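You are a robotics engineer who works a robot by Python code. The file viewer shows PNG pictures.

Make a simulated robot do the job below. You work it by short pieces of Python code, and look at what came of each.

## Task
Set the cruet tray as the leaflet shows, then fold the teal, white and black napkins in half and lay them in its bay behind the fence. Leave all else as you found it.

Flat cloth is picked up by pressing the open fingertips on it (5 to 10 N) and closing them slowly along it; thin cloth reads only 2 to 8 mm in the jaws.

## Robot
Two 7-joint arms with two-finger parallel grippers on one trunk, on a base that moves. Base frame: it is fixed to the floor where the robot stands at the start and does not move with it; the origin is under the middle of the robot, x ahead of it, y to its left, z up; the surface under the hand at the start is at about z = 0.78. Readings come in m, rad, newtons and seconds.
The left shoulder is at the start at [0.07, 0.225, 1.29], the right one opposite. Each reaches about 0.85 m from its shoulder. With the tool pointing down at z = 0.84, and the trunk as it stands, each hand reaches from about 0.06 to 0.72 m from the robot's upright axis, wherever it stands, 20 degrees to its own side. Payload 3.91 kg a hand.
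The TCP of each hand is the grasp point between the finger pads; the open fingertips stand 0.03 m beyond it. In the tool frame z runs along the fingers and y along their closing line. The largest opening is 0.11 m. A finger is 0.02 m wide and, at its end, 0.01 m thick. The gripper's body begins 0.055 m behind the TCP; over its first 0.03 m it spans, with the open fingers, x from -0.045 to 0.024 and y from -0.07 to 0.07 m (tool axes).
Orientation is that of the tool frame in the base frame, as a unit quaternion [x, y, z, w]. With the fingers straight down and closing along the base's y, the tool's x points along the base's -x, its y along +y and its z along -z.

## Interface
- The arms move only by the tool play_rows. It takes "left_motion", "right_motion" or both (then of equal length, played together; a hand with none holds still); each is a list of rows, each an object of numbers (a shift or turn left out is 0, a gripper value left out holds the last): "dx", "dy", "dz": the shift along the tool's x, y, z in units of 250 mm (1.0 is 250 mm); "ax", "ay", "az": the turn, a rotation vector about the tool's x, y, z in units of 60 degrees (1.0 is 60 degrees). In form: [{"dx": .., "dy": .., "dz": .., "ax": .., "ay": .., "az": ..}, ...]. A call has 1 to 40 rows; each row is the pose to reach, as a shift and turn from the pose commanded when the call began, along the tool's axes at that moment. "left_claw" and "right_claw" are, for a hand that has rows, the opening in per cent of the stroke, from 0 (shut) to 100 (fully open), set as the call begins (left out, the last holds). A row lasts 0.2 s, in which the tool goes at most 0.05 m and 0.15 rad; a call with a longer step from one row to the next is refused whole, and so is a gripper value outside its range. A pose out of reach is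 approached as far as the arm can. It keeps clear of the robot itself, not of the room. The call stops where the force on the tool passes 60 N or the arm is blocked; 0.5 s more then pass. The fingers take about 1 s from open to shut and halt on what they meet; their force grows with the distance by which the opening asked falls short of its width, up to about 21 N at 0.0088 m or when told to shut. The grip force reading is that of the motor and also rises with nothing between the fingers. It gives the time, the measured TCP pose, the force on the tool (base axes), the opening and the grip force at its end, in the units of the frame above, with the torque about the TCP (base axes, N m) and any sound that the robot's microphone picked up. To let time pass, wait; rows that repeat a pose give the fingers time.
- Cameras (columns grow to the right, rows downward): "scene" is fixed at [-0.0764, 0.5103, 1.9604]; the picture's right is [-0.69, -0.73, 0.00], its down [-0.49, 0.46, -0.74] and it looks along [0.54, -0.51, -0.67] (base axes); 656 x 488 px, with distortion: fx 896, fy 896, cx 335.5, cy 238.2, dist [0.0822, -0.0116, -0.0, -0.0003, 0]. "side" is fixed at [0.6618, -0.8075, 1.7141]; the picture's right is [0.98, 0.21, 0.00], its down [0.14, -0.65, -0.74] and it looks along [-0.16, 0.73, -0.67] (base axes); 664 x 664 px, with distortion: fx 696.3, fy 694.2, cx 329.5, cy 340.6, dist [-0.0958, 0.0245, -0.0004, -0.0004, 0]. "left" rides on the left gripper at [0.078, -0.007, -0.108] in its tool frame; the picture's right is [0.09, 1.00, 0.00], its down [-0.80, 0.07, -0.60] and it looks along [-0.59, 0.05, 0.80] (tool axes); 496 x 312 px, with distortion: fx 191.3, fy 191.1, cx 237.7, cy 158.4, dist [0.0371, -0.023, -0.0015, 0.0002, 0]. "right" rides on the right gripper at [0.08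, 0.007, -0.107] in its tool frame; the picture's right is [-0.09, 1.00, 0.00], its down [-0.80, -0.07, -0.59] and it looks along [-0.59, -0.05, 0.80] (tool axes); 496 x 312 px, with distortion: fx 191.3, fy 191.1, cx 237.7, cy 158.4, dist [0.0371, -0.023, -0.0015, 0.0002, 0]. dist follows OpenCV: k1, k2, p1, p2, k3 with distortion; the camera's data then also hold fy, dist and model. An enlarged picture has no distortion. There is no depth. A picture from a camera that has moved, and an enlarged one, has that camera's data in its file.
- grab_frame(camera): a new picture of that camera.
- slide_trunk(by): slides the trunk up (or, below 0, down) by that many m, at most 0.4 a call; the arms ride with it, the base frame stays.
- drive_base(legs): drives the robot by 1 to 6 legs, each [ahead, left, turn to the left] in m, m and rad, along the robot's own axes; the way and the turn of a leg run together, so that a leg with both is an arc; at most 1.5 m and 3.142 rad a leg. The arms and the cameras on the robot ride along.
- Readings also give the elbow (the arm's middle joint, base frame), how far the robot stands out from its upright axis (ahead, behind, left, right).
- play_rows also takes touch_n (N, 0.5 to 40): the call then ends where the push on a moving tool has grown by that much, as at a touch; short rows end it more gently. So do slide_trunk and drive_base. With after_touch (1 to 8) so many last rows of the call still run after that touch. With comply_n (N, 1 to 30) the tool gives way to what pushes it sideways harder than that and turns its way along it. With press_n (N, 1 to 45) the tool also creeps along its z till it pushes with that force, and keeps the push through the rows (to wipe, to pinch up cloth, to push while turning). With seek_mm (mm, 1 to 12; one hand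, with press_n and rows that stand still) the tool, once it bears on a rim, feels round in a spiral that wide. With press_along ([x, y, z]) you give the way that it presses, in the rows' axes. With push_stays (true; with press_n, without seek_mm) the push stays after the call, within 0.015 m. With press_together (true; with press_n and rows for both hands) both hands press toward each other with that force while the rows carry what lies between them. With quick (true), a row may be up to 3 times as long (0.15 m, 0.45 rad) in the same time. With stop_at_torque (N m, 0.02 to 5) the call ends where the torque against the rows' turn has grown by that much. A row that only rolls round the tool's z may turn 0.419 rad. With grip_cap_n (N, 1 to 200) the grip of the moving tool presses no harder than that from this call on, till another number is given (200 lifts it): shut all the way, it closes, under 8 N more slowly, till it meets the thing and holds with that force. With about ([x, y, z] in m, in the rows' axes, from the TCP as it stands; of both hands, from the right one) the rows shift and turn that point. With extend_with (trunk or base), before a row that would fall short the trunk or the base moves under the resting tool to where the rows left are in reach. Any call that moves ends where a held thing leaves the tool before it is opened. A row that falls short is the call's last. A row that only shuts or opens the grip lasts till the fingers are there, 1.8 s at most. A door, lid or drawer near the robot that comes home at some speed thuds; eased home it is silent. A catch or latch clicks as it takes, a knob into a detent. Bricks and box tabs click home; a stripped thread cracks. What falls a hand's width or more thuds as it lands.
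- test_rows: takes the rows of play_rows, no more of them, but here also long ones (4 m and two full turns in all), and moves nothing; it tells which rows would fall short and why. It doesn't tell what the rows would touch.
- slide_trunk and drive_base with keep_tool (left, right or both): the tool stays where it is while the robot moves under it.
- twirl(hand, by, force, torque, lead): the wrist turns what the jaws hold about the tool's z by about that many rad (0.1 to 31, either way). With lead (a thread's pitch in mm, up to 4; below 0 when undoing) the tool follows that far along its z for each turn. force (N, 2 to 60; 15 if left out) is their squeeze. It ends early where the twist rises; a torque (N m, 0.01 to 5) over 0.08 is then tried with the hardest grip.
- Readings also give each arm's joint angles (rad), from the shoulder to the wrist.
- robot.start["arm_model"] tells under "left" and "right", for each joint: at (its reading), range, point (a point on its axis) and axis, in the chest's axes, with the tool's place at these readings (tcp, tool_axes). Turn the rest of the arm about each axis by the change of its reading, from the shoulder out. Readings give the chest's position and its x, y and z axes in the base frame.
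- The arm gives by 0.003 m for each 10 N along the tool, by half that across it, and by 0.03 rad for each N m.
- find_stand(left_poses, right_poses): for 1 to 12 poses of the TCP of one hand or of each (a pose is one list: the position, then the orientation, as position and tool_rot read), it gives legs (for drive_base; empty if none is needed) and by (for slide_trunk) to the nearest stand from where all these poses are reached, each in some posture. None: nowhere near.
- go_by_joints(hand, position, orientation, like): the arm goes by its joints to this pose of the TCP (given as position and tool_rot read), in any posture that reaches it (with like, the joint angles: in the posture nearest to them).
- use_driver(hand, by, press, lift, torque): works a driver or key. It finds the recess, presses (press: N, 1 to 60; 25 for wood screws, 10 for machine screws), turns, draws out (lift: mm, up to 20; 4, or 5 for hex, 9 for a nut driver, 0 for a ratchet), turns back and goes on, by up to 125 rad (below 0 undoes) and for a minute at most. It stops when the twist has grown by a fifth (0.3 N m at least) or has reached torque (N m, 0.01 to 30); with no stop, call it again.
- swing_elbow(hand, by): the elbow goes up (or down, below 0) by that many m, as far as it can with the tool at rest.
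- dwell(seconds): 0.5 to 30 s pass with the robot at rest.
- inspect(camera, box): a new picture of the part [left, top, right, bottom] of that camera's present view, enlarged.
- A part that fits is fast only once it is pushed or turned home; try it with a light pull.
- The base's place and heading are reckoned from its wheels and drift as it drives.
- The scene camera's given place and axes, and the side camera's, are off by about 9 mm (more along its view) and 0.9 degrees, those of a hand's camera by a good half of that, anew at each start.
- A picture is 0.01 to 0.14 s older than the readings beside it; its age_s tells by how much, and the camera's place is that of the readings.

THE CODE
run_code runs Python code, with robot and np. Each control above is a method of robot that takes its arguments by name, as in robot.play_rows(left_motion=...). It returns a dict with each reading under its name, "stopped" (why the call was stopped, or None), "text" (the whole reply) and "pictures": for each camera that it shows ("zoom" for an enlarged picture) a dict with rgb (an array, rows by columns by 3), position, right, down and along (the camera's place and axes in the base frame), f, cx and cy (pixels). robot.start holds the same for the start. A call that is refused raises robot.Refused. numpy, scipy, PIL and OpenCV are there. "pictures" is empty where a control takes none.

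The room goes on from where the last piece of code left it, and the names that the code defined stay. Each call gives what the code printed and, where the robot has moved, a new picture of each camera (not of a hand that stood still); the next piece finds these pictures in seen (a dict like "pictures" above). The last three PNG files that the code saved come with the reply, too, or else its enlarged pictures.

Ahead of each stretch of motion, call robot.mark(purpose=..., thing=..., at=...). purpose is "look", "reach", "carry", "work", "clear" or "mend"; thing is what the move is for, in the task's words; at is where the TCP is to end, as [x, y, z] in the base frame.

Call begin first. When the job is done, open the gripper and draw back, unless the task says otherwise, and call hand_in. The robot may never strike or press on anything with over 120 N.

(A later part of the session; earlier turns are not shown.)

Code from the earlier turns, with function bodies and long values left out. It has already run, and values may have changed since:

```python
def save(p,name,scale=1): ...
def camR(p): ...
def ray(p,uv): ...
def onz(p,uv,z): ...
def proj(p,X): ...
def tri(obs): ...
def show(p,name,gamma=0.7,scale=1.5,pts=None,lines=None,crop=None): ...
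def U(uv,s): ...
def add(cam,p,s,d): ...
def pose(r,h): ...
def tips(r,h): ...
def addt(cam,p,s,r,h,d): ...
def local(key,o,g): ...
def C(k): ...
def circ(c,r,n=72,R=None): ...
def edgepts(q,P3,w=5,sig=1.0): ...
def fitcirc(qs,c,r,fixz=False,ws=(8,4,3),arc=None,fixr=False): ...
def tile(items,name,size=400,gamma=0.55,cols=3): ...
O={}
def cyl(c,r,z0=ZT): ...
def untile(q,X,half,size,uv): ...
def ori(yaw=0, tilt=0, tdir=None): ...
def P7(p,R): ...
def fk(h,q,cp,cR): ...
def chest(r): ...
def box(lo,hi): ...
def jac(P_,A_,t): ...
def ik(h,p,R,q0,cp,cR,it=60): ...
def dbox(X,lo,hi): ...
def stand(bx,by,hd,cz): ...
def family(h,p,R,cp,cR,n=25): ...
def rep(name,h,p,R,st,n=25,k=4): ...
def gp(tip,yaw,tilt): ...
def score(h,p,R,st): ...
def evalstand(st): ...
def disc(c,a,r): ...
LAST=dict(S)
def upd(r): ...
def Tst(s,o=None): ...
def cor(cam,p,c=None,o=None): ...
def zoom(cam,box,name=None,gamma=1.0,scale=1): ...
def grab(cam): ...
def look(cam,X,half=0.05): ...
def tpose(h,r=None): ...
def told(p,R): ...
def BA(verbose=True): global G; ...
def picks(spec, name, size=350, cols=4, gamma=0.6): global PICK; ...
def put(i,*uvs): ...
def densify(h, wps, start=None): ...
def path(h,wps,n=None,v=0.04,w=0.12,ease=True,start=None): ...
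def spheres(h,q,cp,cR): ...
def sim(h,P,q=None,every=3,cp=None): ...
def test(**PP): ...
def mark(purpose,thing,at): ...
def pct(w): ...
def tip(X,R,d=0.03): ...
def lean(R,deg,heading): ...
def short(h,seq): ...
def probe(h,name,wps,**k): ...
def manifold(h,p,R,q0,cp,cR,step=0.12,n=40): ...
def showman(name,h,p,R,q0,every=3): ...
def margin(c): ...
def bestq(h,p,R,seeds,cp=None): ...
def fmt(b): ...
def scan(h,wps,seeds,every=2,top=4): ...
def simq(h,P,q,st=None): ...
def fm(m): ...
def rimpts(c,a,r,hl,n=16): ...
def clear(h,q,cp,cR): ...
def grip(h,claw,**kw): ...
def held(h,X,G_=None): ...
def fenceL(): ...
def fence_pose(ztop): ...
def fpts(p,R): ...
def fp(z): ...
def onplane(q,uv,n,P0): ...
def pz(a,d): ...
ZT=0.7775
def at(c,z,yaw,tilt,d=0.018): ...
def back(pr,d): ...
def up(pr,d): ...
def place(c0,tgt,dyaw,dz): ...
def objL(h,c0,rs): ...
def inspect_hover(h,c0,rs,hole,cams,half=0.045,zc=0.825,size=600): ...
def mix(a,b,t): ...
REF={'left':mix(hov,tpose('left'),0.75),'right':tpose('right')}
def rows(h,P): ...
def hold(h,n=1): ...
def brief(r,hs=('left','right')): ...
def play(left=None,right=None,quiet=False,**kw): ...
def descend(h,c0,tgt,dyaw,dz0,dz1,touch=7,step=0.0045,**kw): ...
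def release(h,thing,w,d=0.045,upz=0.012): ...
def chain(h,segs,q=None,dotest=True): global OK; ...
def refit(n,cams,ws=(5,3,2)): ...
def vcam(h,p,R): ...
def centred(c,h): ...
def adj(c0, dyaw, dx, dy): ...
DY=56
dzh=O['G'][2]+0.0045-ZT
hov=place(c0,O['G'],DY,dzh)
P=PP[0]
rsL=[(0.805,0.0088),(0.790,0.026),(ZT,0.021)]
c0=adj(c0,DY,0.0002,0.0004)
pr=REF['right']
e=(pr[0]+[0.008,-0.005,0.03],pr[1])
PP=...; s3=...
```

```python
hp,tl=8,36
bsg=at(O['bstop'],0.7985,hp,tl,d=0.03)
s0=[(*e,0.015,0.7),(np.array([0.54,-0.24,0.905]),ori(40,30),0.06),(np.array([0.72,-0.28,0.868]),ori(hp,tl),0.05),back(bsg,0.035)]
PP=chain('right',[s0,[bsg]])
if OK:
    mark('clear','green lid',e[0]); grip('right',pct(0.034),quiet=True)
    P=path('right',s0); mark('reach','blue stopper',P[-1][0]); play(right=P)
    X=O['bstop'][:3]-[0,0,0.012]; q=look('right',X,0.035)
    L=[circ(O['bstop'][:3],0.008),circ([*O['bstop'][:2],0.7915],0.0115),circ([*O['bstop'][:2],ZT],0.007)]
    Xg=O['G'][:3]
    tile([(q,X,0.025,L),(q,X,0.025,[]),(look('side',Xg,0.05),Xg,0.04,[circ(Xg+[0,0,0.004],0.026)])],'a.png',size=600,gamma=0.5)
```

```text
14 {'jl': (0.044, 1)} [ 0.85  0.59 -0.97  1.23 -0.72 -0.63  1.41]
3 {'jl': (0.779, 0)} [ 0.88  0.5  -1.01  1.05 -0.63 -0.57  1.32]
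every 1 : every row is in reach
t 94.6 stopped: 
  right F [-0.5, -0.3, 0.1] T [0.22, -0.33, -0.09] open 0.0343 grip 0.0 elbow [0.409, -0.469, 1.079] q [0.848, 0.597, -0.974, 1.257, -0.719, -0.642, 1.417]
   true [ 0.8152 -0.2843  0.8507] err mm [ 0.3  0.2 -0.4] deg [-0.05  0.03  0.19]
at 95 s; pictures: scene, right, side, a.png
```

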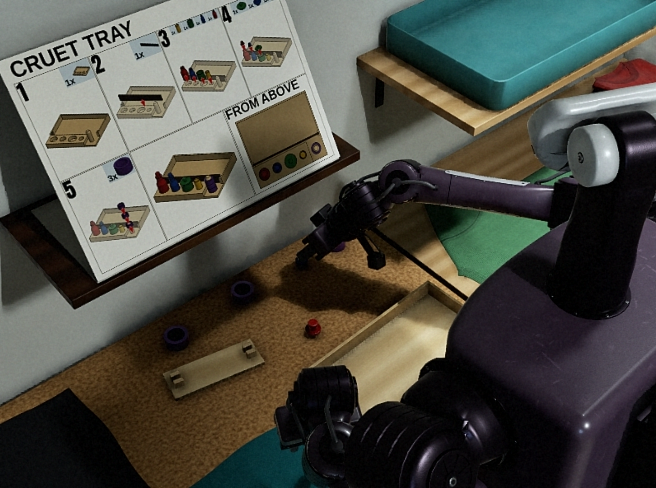

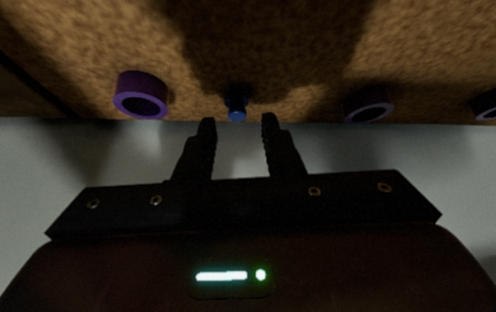

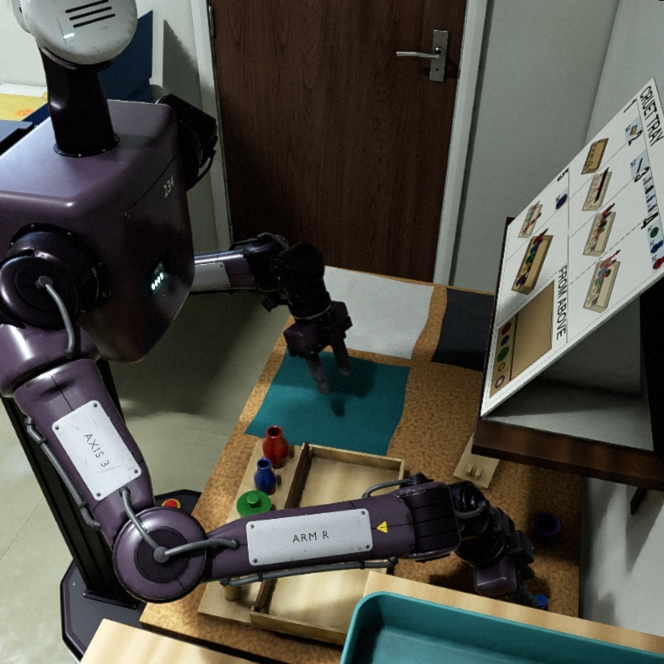

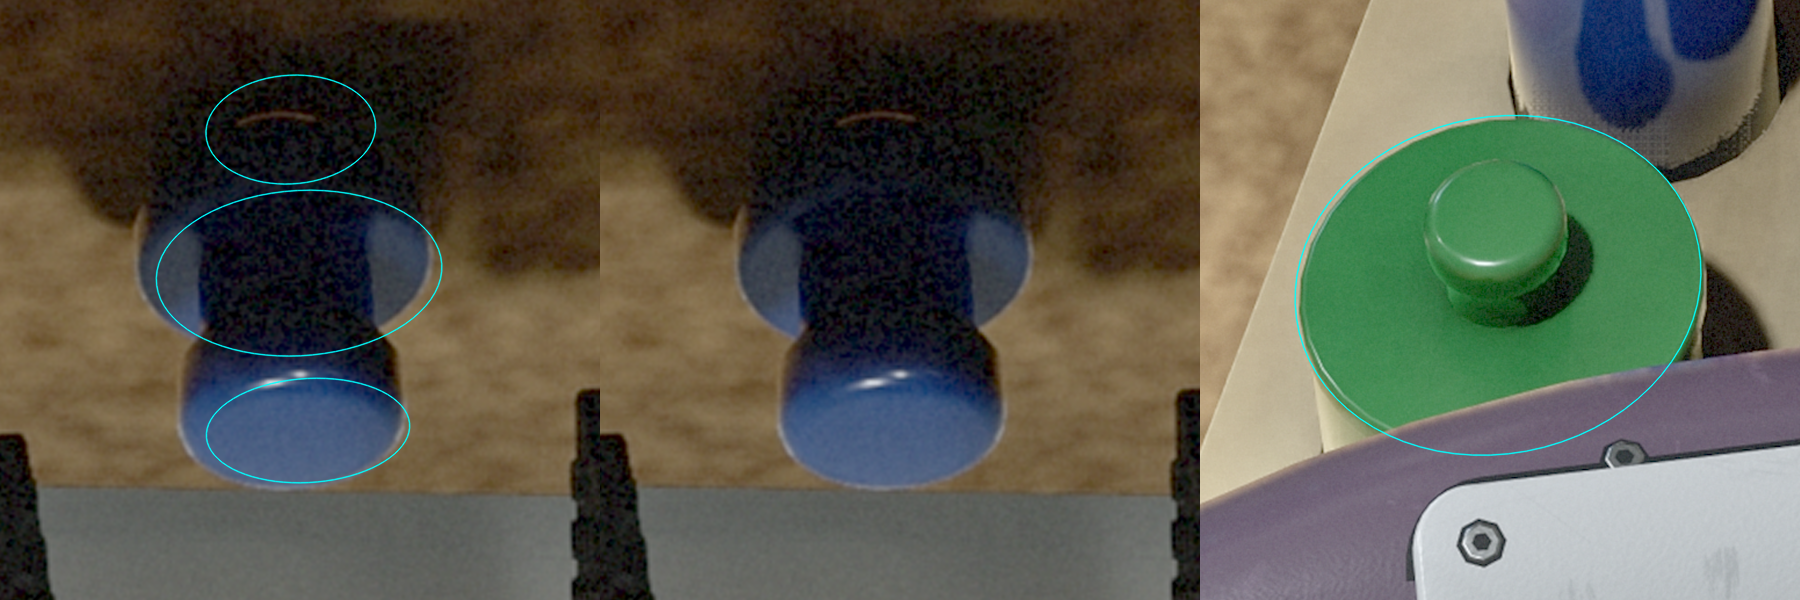

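```python
O['bstop'][1]-=0.0004
bsg=at(O['bstop'],0.7982,hp,tl,d=0.03)
P=path('right',[bsg],v=0.014); mark('reach','blue stopper',P[-1][0]); play(right=P,quiet=True)
grip('right',0); GRASP=tpose('right')
c0=centred(O['bstop'],'right')
DY=60; dzh=O['B'][2]+0.004-ZT; hov=place(c0,O['B'],DY,dzh)
s3=[(*up(GRASP,0.028),0.015,0.6),(*place(c0,[0.72,-0.25],8,0.06),0.05),(*place(c0,[0.53,-0.185],38,0.105),0.06),(*up(hov,0.015),0.015),(*hov,0,0.6)]
PP=chain('right',[s3,[up(hov,-0.015)]]); P=PP[0]
rsS=[(0.8056,0.008),(0.791,0.0118),(ZT+0.002,0.007)]
if OK and 0.014<LAST['right_opening']<0.019:
    mark('carry','blue stopper',P[-1][0]); play(right=P)
    Q=inspect_hover('right',c0,rsS,O['B'],['side','right','left'],half=0.028,zc=0.877,size=600)
```

```text
t 97.4 stopped: 
  right F [-0.6, 0.6, 0.8] T [0.18, -0.2, -0.03] open 0.0164 grip 21.0 elbow [0.42, -0.447, 1.074] q [0.864, 0.515, -1.007, 1.087, -0.632, -0.586, 1.333]
   true [ 0.8344 -0.2827  0.8216] err mm [-0.7 -0.6 -0.3] deg [ 0.16  0.14 -0.13]
off-centre mm 0.6
15 {'sh1': (0.026, 1), 'jl': (0.03, 14), 'err': (-0.042, 13)} [-0.34  0.63 -0.02  2.48 -1.44 -0.56  0.91]
2 {'jl': (0.039, 0)} [-0.39  0.61 -0.02  2.46 -1.38 -0.59  0.82]
every 1 : right hand would fall short: row 14 (row 14: joint 4, 5 at its end (1 is at the shoulder); short by 0.009 m and 0.035 rad; another posture of the arm reaches the last pose; )
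at 97 s; pictures: scene, right, side
```

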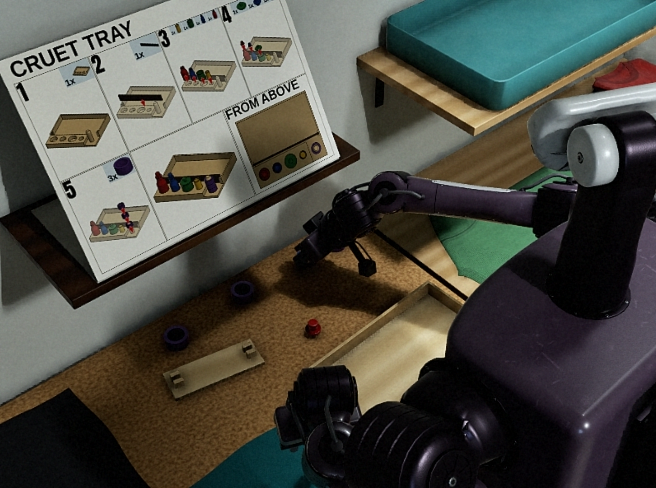

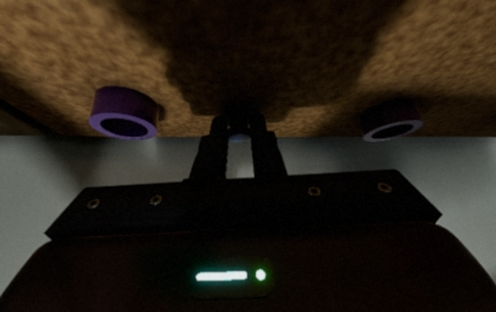

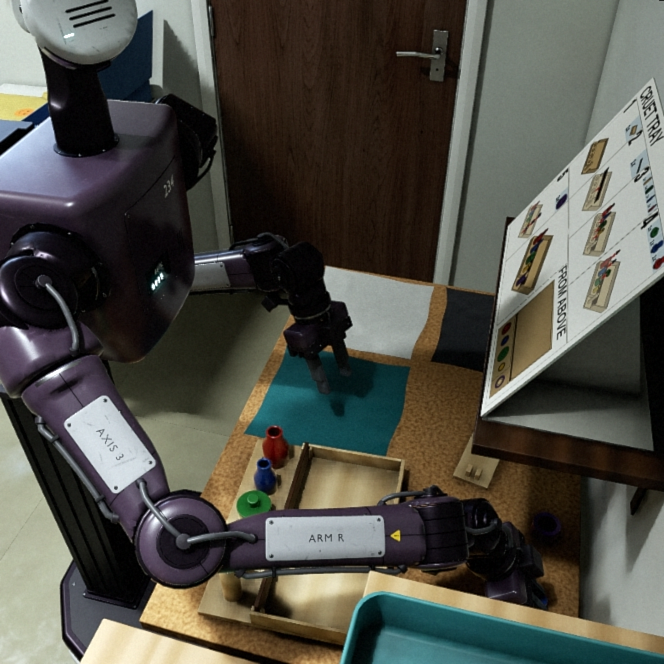

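```python
DY=76; hov=place(c0,O['B'],DY,dzh)
s3=[(*up(GRASP,0.028),0.015,0.6),(*place(c0,[0.72,-0.25],10,0.06),0.05),(*place(c0,[0.53,-0.185],52,0.102),0.06),(*up(hov,0.012),0.012),(*hov,0,0.6)]
PP=chain('right',[s3,[up(hov,-0.015)]]); P=PP[0]
if OK:
    mark('carry','blue stopper',P[-1][0]); play(right=P)
    Q=inspect_hover('right',c0,rsS,O['B'],['side','right','left'],half=0.028,zc=0.877,size=600)
```

```text
16 {'sh1': (0.026, 1), 'jl': (0.057, 14)} [ 0.5   1.29 -0.98  2.44 -0.89 -0.18  0.94]
2 {'jl': (0.093, 0)} [ 0.47  1.28 -1.    2.4  -0.86 -0.2   0.89]
every 1 : every row is in reach
t 101.6 stopped: 
  right F [0.5, -1.4, 1.5] T [0.04, 0.0, 0.55] open 0.0164 grip 21.2 elbow [0.267, -0.597, 1.157] q [0.503, 1.285, -0.986, 2.447, -0.888, -0.201, 0.948]
   true [ 0.4195 -0.1927  0.9125] err mm [-0.3  0.3 -1.2] deg [-0.08 -0.24 -0.14]
at 102 s; pictures: scene, right, side, a.png, b.png
```

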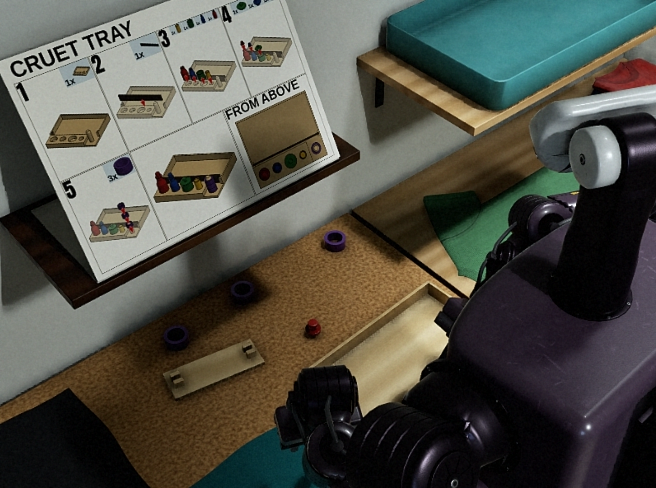

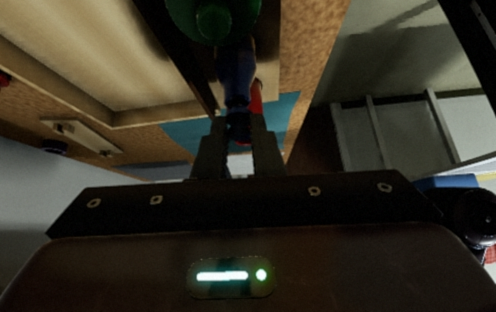

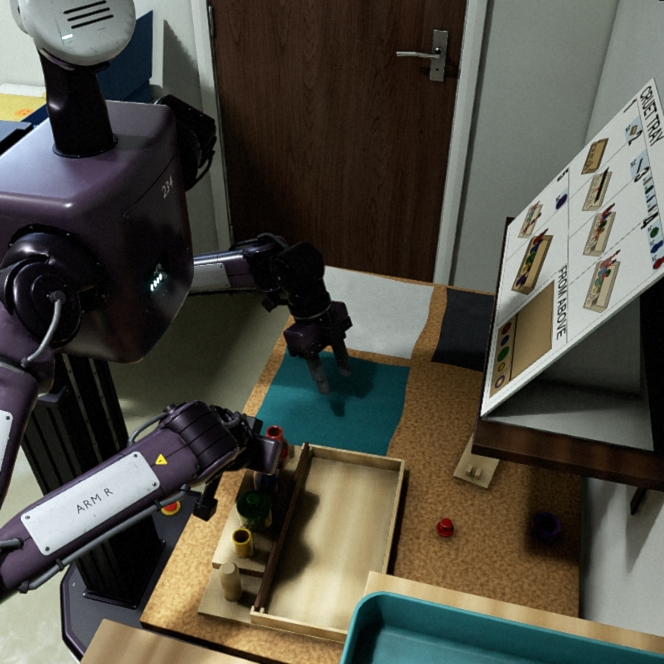

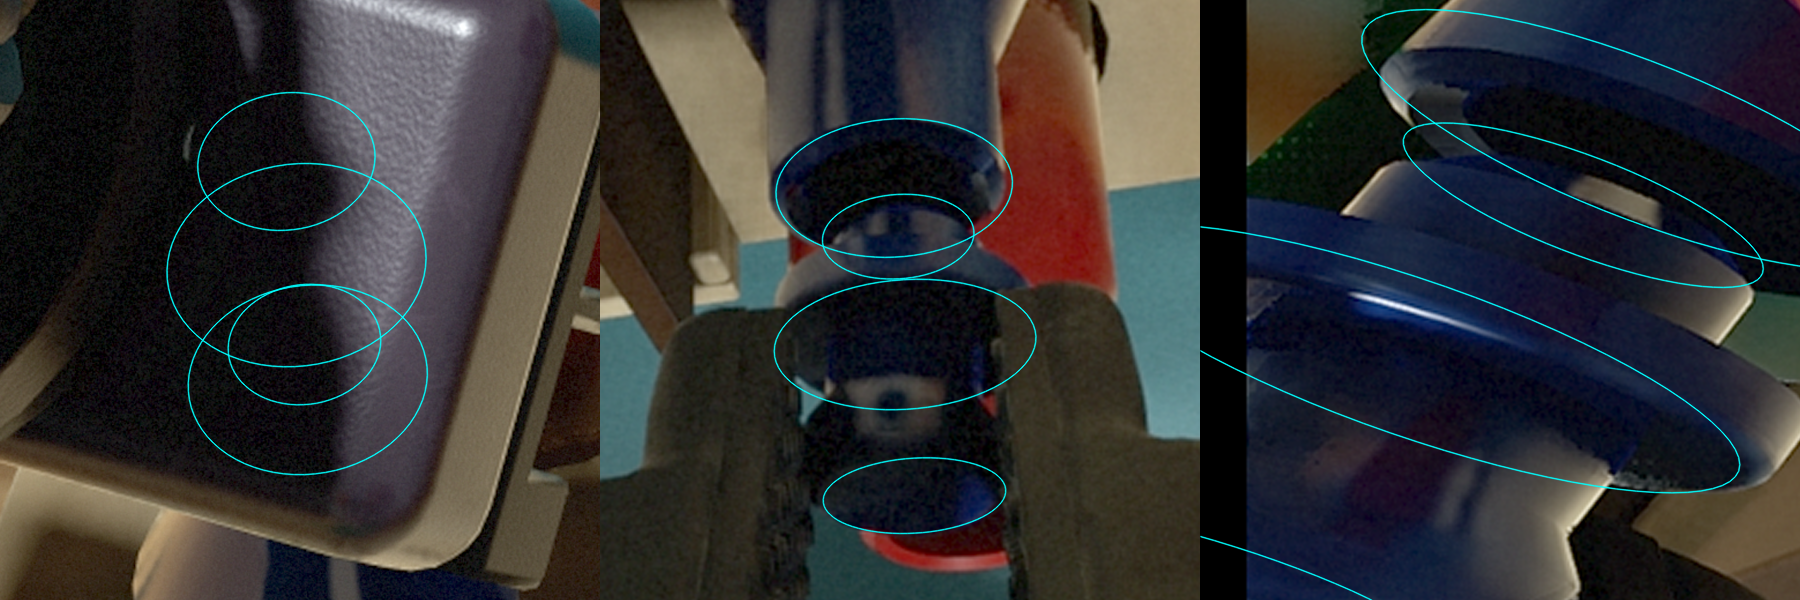

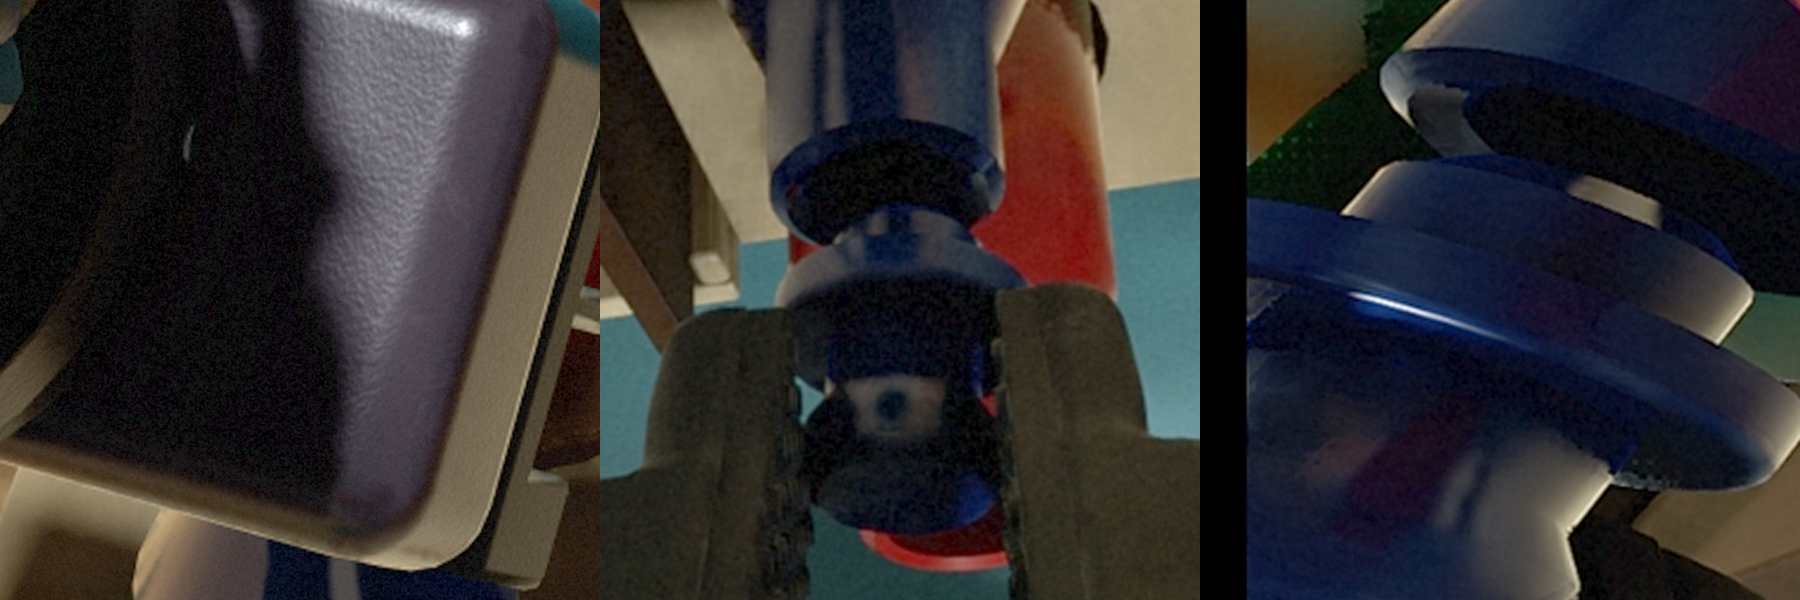

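```python
REF['right']=mix(hov,tpose('right'),0.6)
mark('carry','blue stopper',place(c0,O['B'],DY,0.078)[0])
descend('right',c0,O['B'],DY,dzh-0.001,0.076,step=0.003)
Q=inspect_hover('right',c0,rsS[:2],O['B'],['right','left'],half=0.03,zc=0.868,size=600)
```

```text
t 103.7 stopped: stopped in row 7 (right hand): the force on the tool changed by as much as was asked; the commanded pose now l
  right F [0.9, -1.7, 0.9] T [0.07, 0.18, 0.4] open 0.0164 grip 21.1 elbow [0.269, -0.595, 1.15] q [0.489, 1.26, -1.0, 2.416, -0.887, -0.213, 0.916]
   true [ 0.4208 -0.192   0.9017] err mm [1.  1.  4.1] deg [-0.42 -0.01  0.27]
   dz now 0.0801
at 104 s; pictures: scene, right, side, a.png, b.png
```

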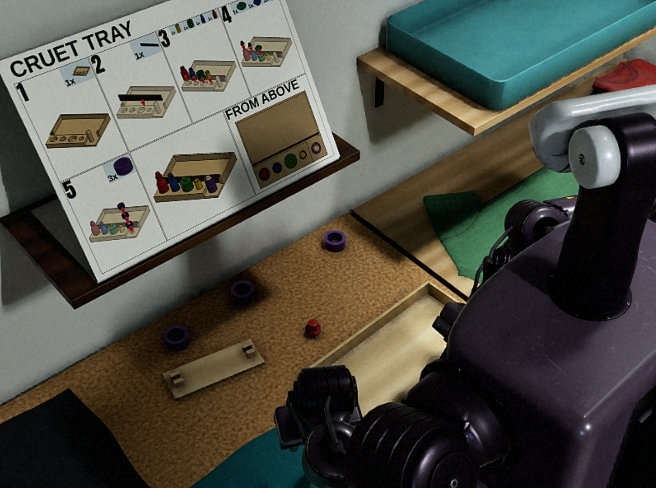

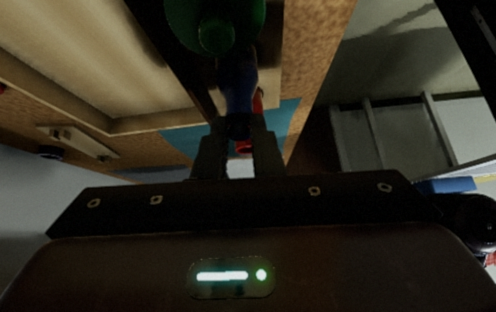

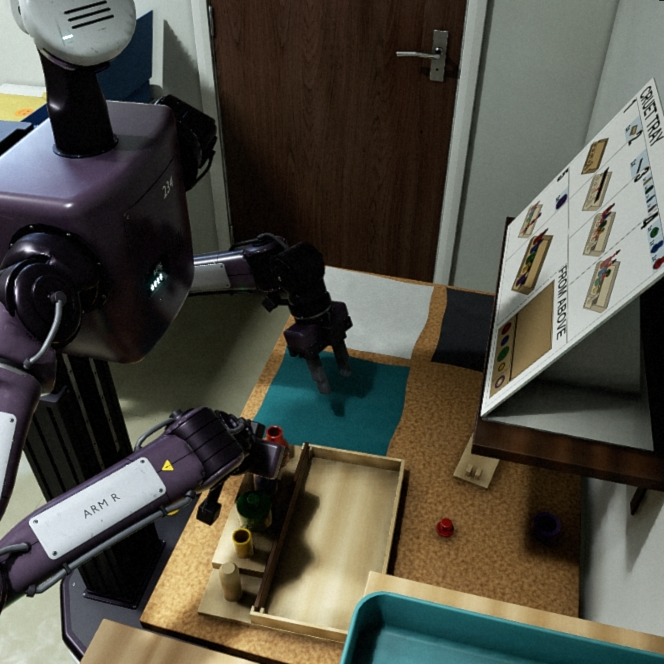

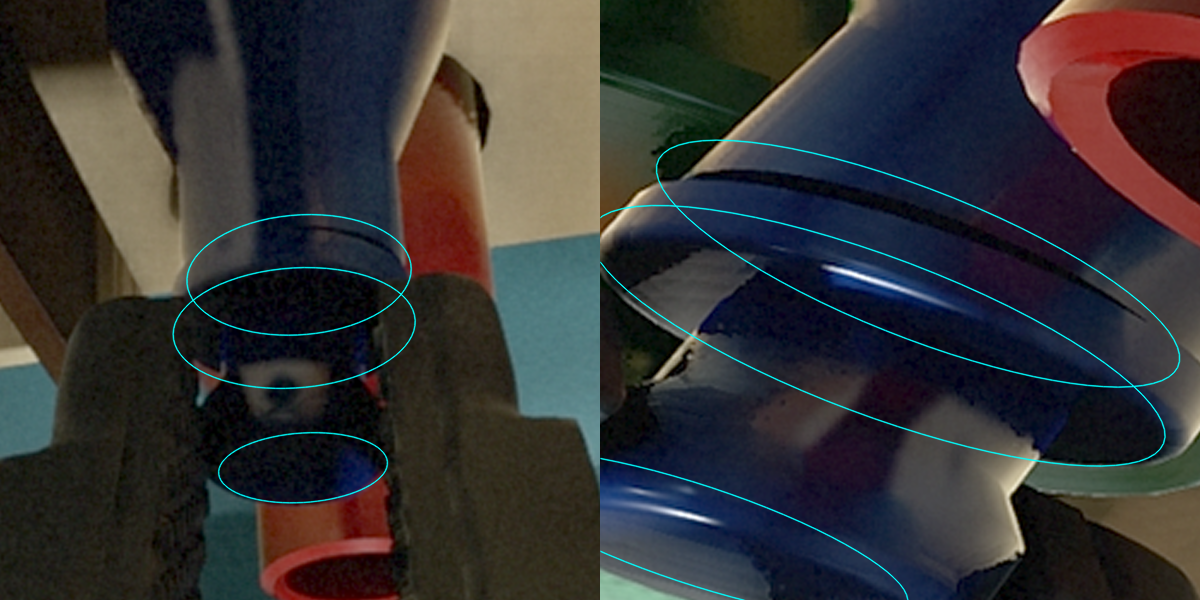

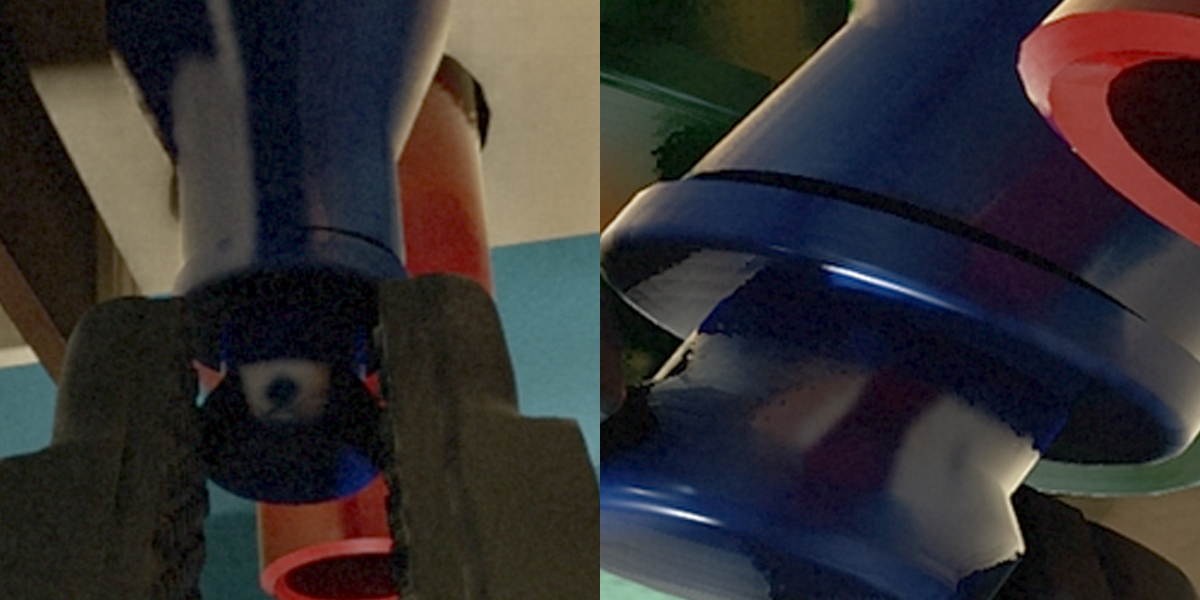

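```python
pr=up(REF['right'],-0.0013); e=(pr[0]+[0.003,-0.008,0.028],pr[1])
hp,tl=18,30
rsg=at(O['rstop'],0.7975,hp,tl,d=0.03)
s0=[(*e,0.012,0.7),(np.array([0.52,-0.20,0.925]),ori(60,33),0.06),(np.array([0.64,-0.2,0.885]),ori(hp+5,tl),0.04),back(rsg,0.035)]
s3=[(*up(rsg,0.05),0.03),(*at([0.53,-0.13],0.91,55,tl,0.03),0.06),at(O['R'],0.905,80,tl,0.03),at(O['R'],0.885,80,tl,0.03)]
PP=chain('right',[s0,[rsg],s3])
if OK:
    mark('carry','blue stopper',pr[0]); play(right=[pr,pr])
    mark('clear','blue stopper',e[0]); grip('right',pct(0.034),quiet=True)
    P=path('right',s0); mark('reach','red stopper',P[-1][0]); play(right=P)
    X=O['rstop'][:3]-[0,0,0.012]; q=look('right',X,0.035)
    L=[circ(O['rstop'][:3],0.0088),circ([*O['rstop'][:2],0.7905],0.0138)]
    Xg=O['B'][:3]
    tile([(q,X,0.025,L),(look('left',Xg,0.05),Xg,0.035,[]),(look('side',Xg,0.04),Xg,0.03,[circ(Xg+[0,0,0.004],0.0118)])],'a.png',size=600,gamma=0.5)
```

```text
13 {'jl': (0.072, 1)} [ 0.75  0.64 -1.03  1.7  -0.97 -0.81  1.7 ]
3 {'jl': (0.538, 0)} [ 0.75  0.6  -1.08  1.58 -0.84 -0.78  1.59]
13 {'jl': (0.087, 11)} [ 0.61  0.9  -1.03  2.39 -1.21 -0.49  1.27]
every 1 : every row is in reach
t 104.2 stopped: 
  right F [1.5, -1.3, 3.4] T [-0.01, 0.1, 0.34] open 0.0164 grip 20.8 elbow [0.268, -0.595, 1.152] q [0.483, 1.267, -1.002, 2.417, -0.876, -0.211, 0.906]
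   true [ 0.4206 -0.193   0.9014] err mm [-0.2 -1.   1. ] deg [ 0.22 -0.14  0.13]
t 108.3 stopped: 
  right F [-0.1, -0.1, 2.2] T [0.05, -0.12, 0.09] open 0.0347 grip 0.1 elbow [0.385, -0.48, 1.063] q [0.74, 0.642, -1.019, 1.707, -0.988, -0.824, 1.716]
   true [ 0.6778 -0.1894  0.8528] err mm [-0.1 -0.9 -1. ] deg [-0.09  0.42 -0.25]
at 108 s; pictures: scene, right, side, a.png
```

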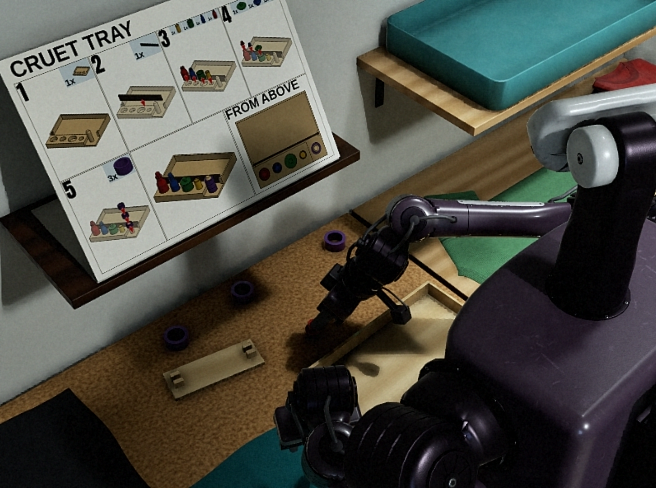

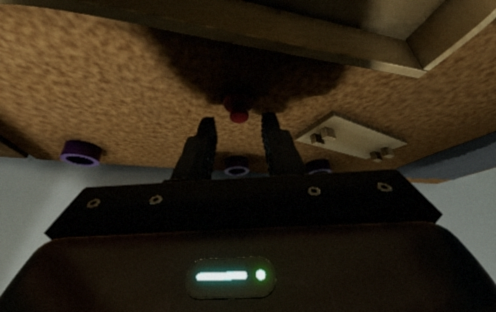

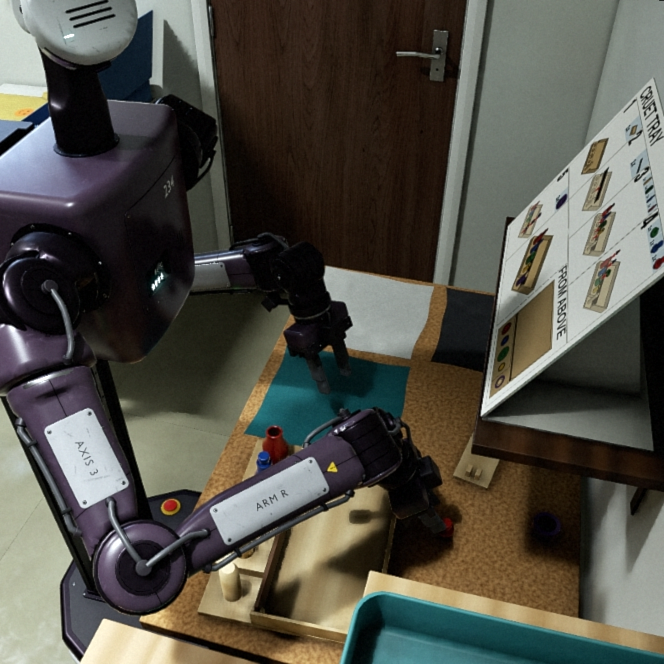

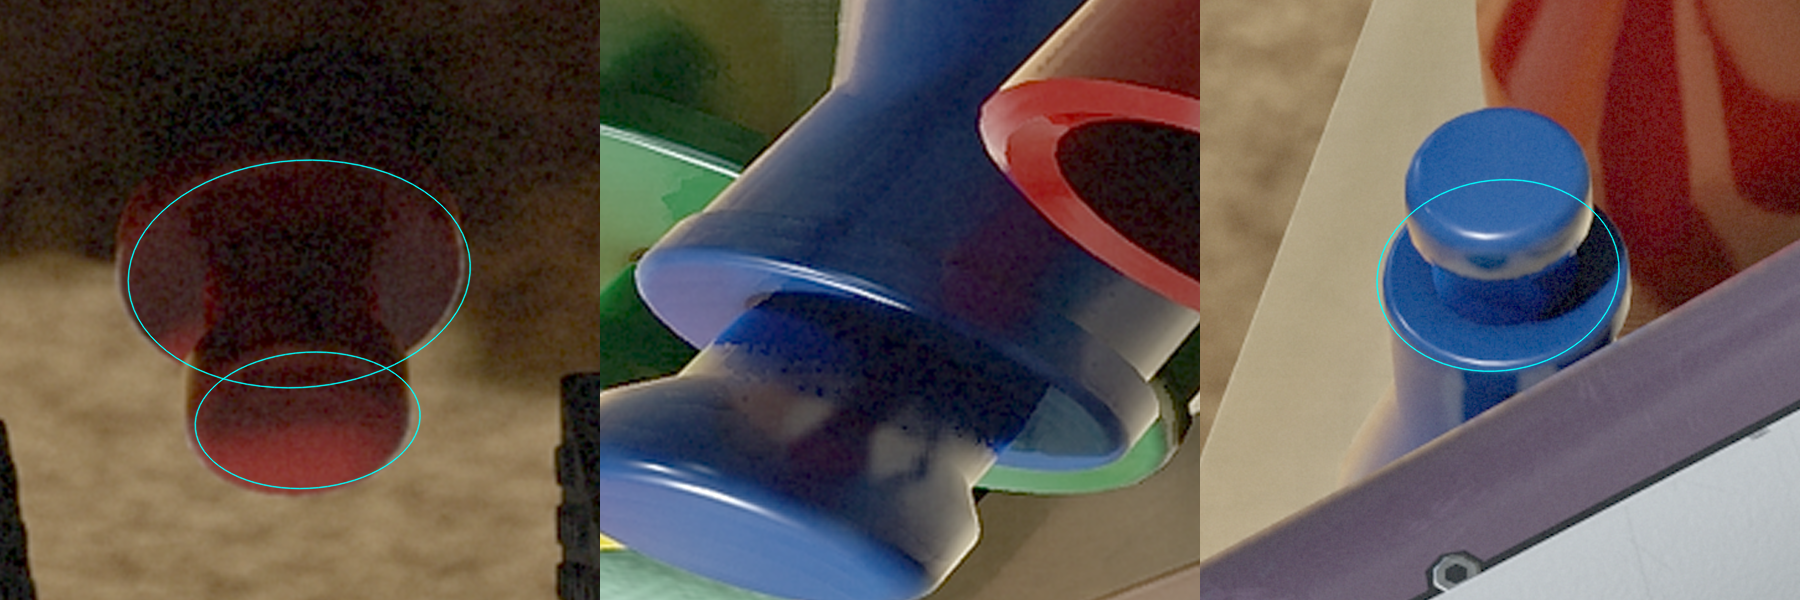

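```python
rsg=at(O['rstop'],0.7975,hp,tl,d=0.03)
P=path('right',[rsg],v=0.014); mark('reach','red stopper',P[-1][0]); play(right=P,quiet=True)
grip('right',0); GRASP=tpose('right')
c0=centred(O['rstop'],'right')
DY=62; dzh=O['R'][2]+0.004-ZT; hov=place(c0,O['R'],DY,dzh)
s3=[(*up(GRASP,0.045),0.025,0.7),(*place(c0,[0.64,-0.16],15,0.085),0.04),(*place(c0,[0.52,-0.125],45,0.115),0.06),(*up(hov,0.012),0.012),(*hov,0,0.6)]
PP=chain('right',[s3,[up(hov,-0.015)]]); P=PP[0]
rsS=[(0.8048,0.0088),(0.7905,0.0138),(ZT+0.002,0.009)]
if OK and 0.014<LAST['right_opening']<0.019:
    mark('carry','red stopper',P[-1][0]); play(right=P)
    Q=inspect_hover('right',c0,rsS,O['R'],['side','right','left'],half=0.04,zc=0.884,size=600)
```

```text
t 111.1 stopped: 
  right F [-0.7, 0.5, 1.5] T [0.09, -0.12, 0.05] open 0.0164 grip 21.1 elbow [0.388, -0.47, 1.056] q [0.733, 0.606, -1.073, 1.6, -0.834, -0.799, 1.588]
   true [ 0.6939 -0.1839  0.8232] err mm [-0.1 -0.2  0. ] deg [ 0.18 -0.09 -0.12]
off-centre mm 0.62
13 {'jl': (0.073, 11)} [ 0.62  0.9  -1.    2.43 -1.25 -0.46  1.32]
2 {'jl': (0.102, 0)} [ 0.58  0.91 -1.02  2.4  -1.19 -0.49  1.25]
every 1 : every row is in reach
t 114.8 stopped: 
  right F [0.1, -1.5, 2.2] T [0.0, -0.15, 0.31] open 0.0164 grip 21.4 elbow [0.343, -0.541, 1.096] q [0.703, 0.913, -1.082, 2.435, -1.211, -0.45, 1.347]
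   true [ 0.4204 -0.1326  0.9257] err mm [ 0.6 -0.2  0.5] deg [ 0.1  -0.01  0.2 ]
at 115 s; pictures: scene, right, side, a.png, b.png
```

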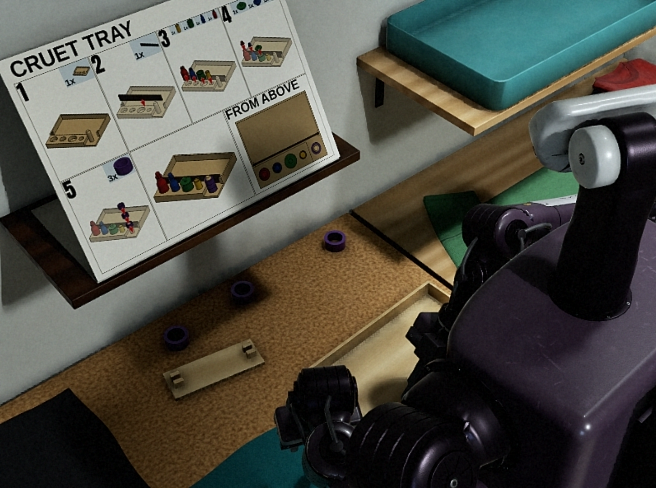

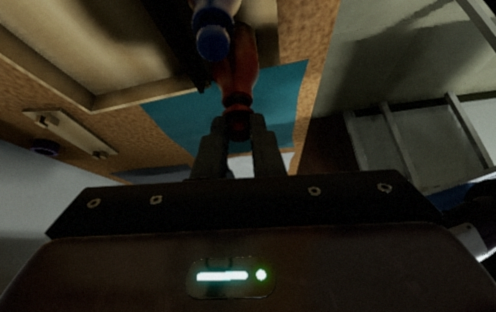

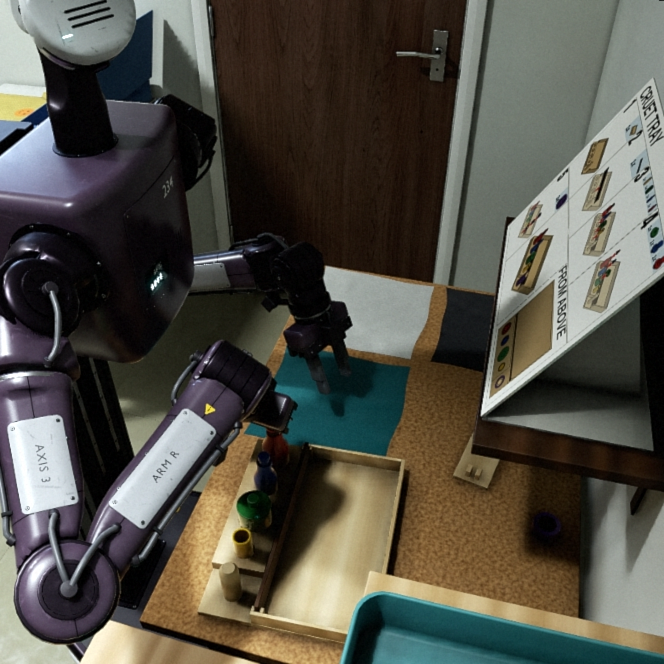

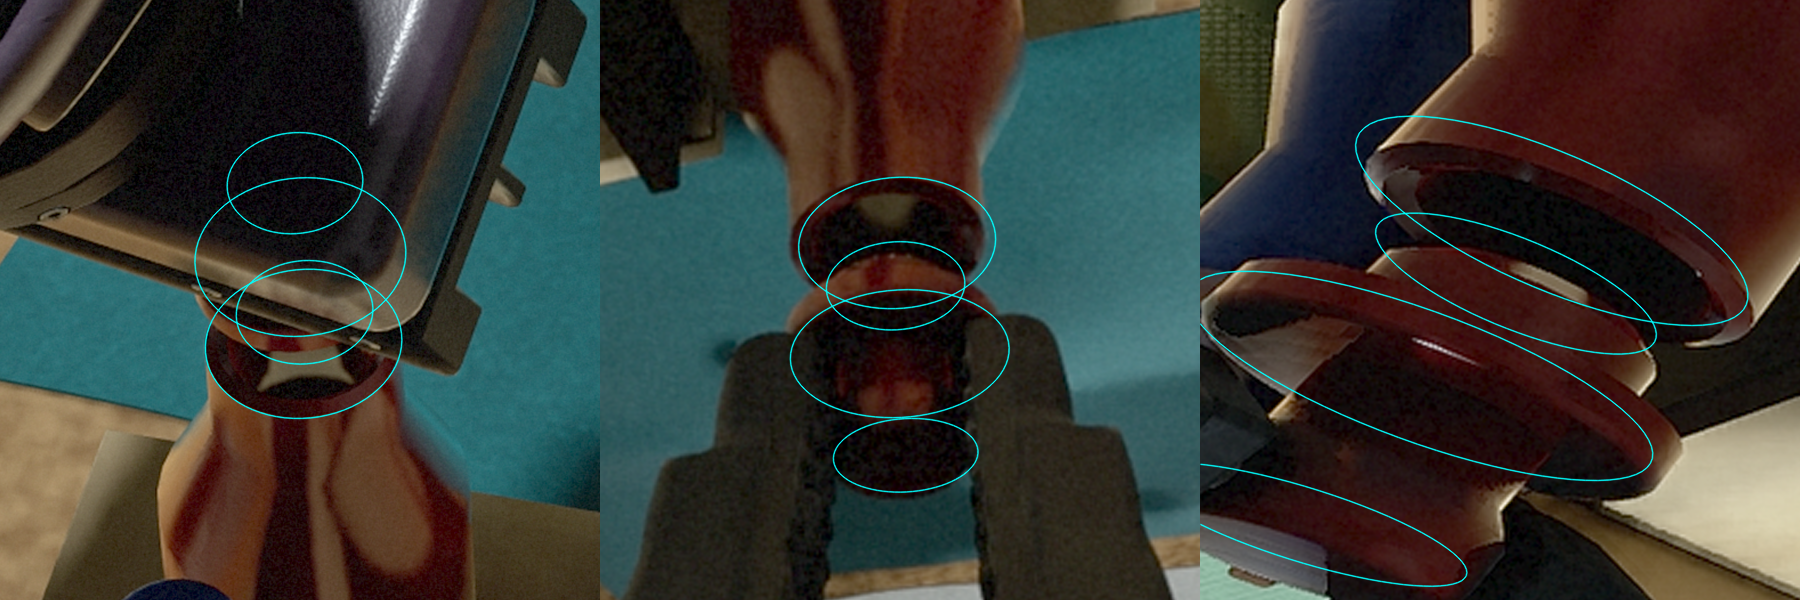

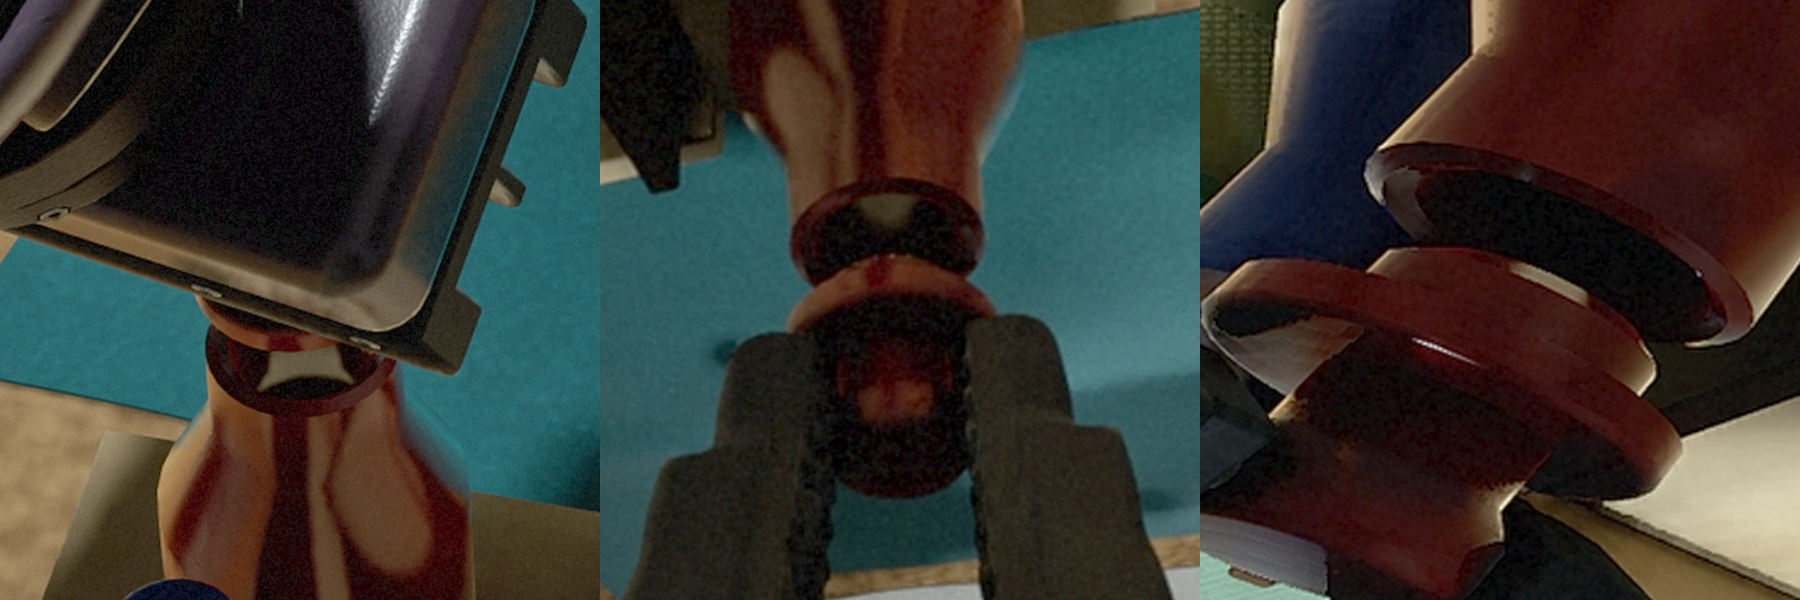

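```python
REF['right']=mix(hov,tpose('right'),0.6)
c0=adj(c0,DY,-0.0004,0.0002)
mark('carry','red stopper',place(c0,O['R'],DY,0.0888)[0])
descend('right',c0,O['R'],DY,dzh,0.0876,step=0.003,touch=9)
Q=inspect_hover('right',c0,rsS[:2],O['R'],['right','left'],half=0.035,zc=0.878,size=600)
```

```text
t 116.5 stopped: 
  right F [1.4, -2.0, 6.2] T [-0.18, 0.22, 0.5] open 0.0164 grip 21.2 elbow [0.337, -0.542, 1.092] q [0.665, 0.92, -1.101, 2.407, -1.162, -0.478, 1.281]
   true [ 0.4202 -0.1326  0.9121] err mm [-0.  -0.   1.3] deg [ 0.12 -0.03  0.27]
   dz now 0.0889
at 117 s; pictures: scene, right, side, a.png, b.png
```

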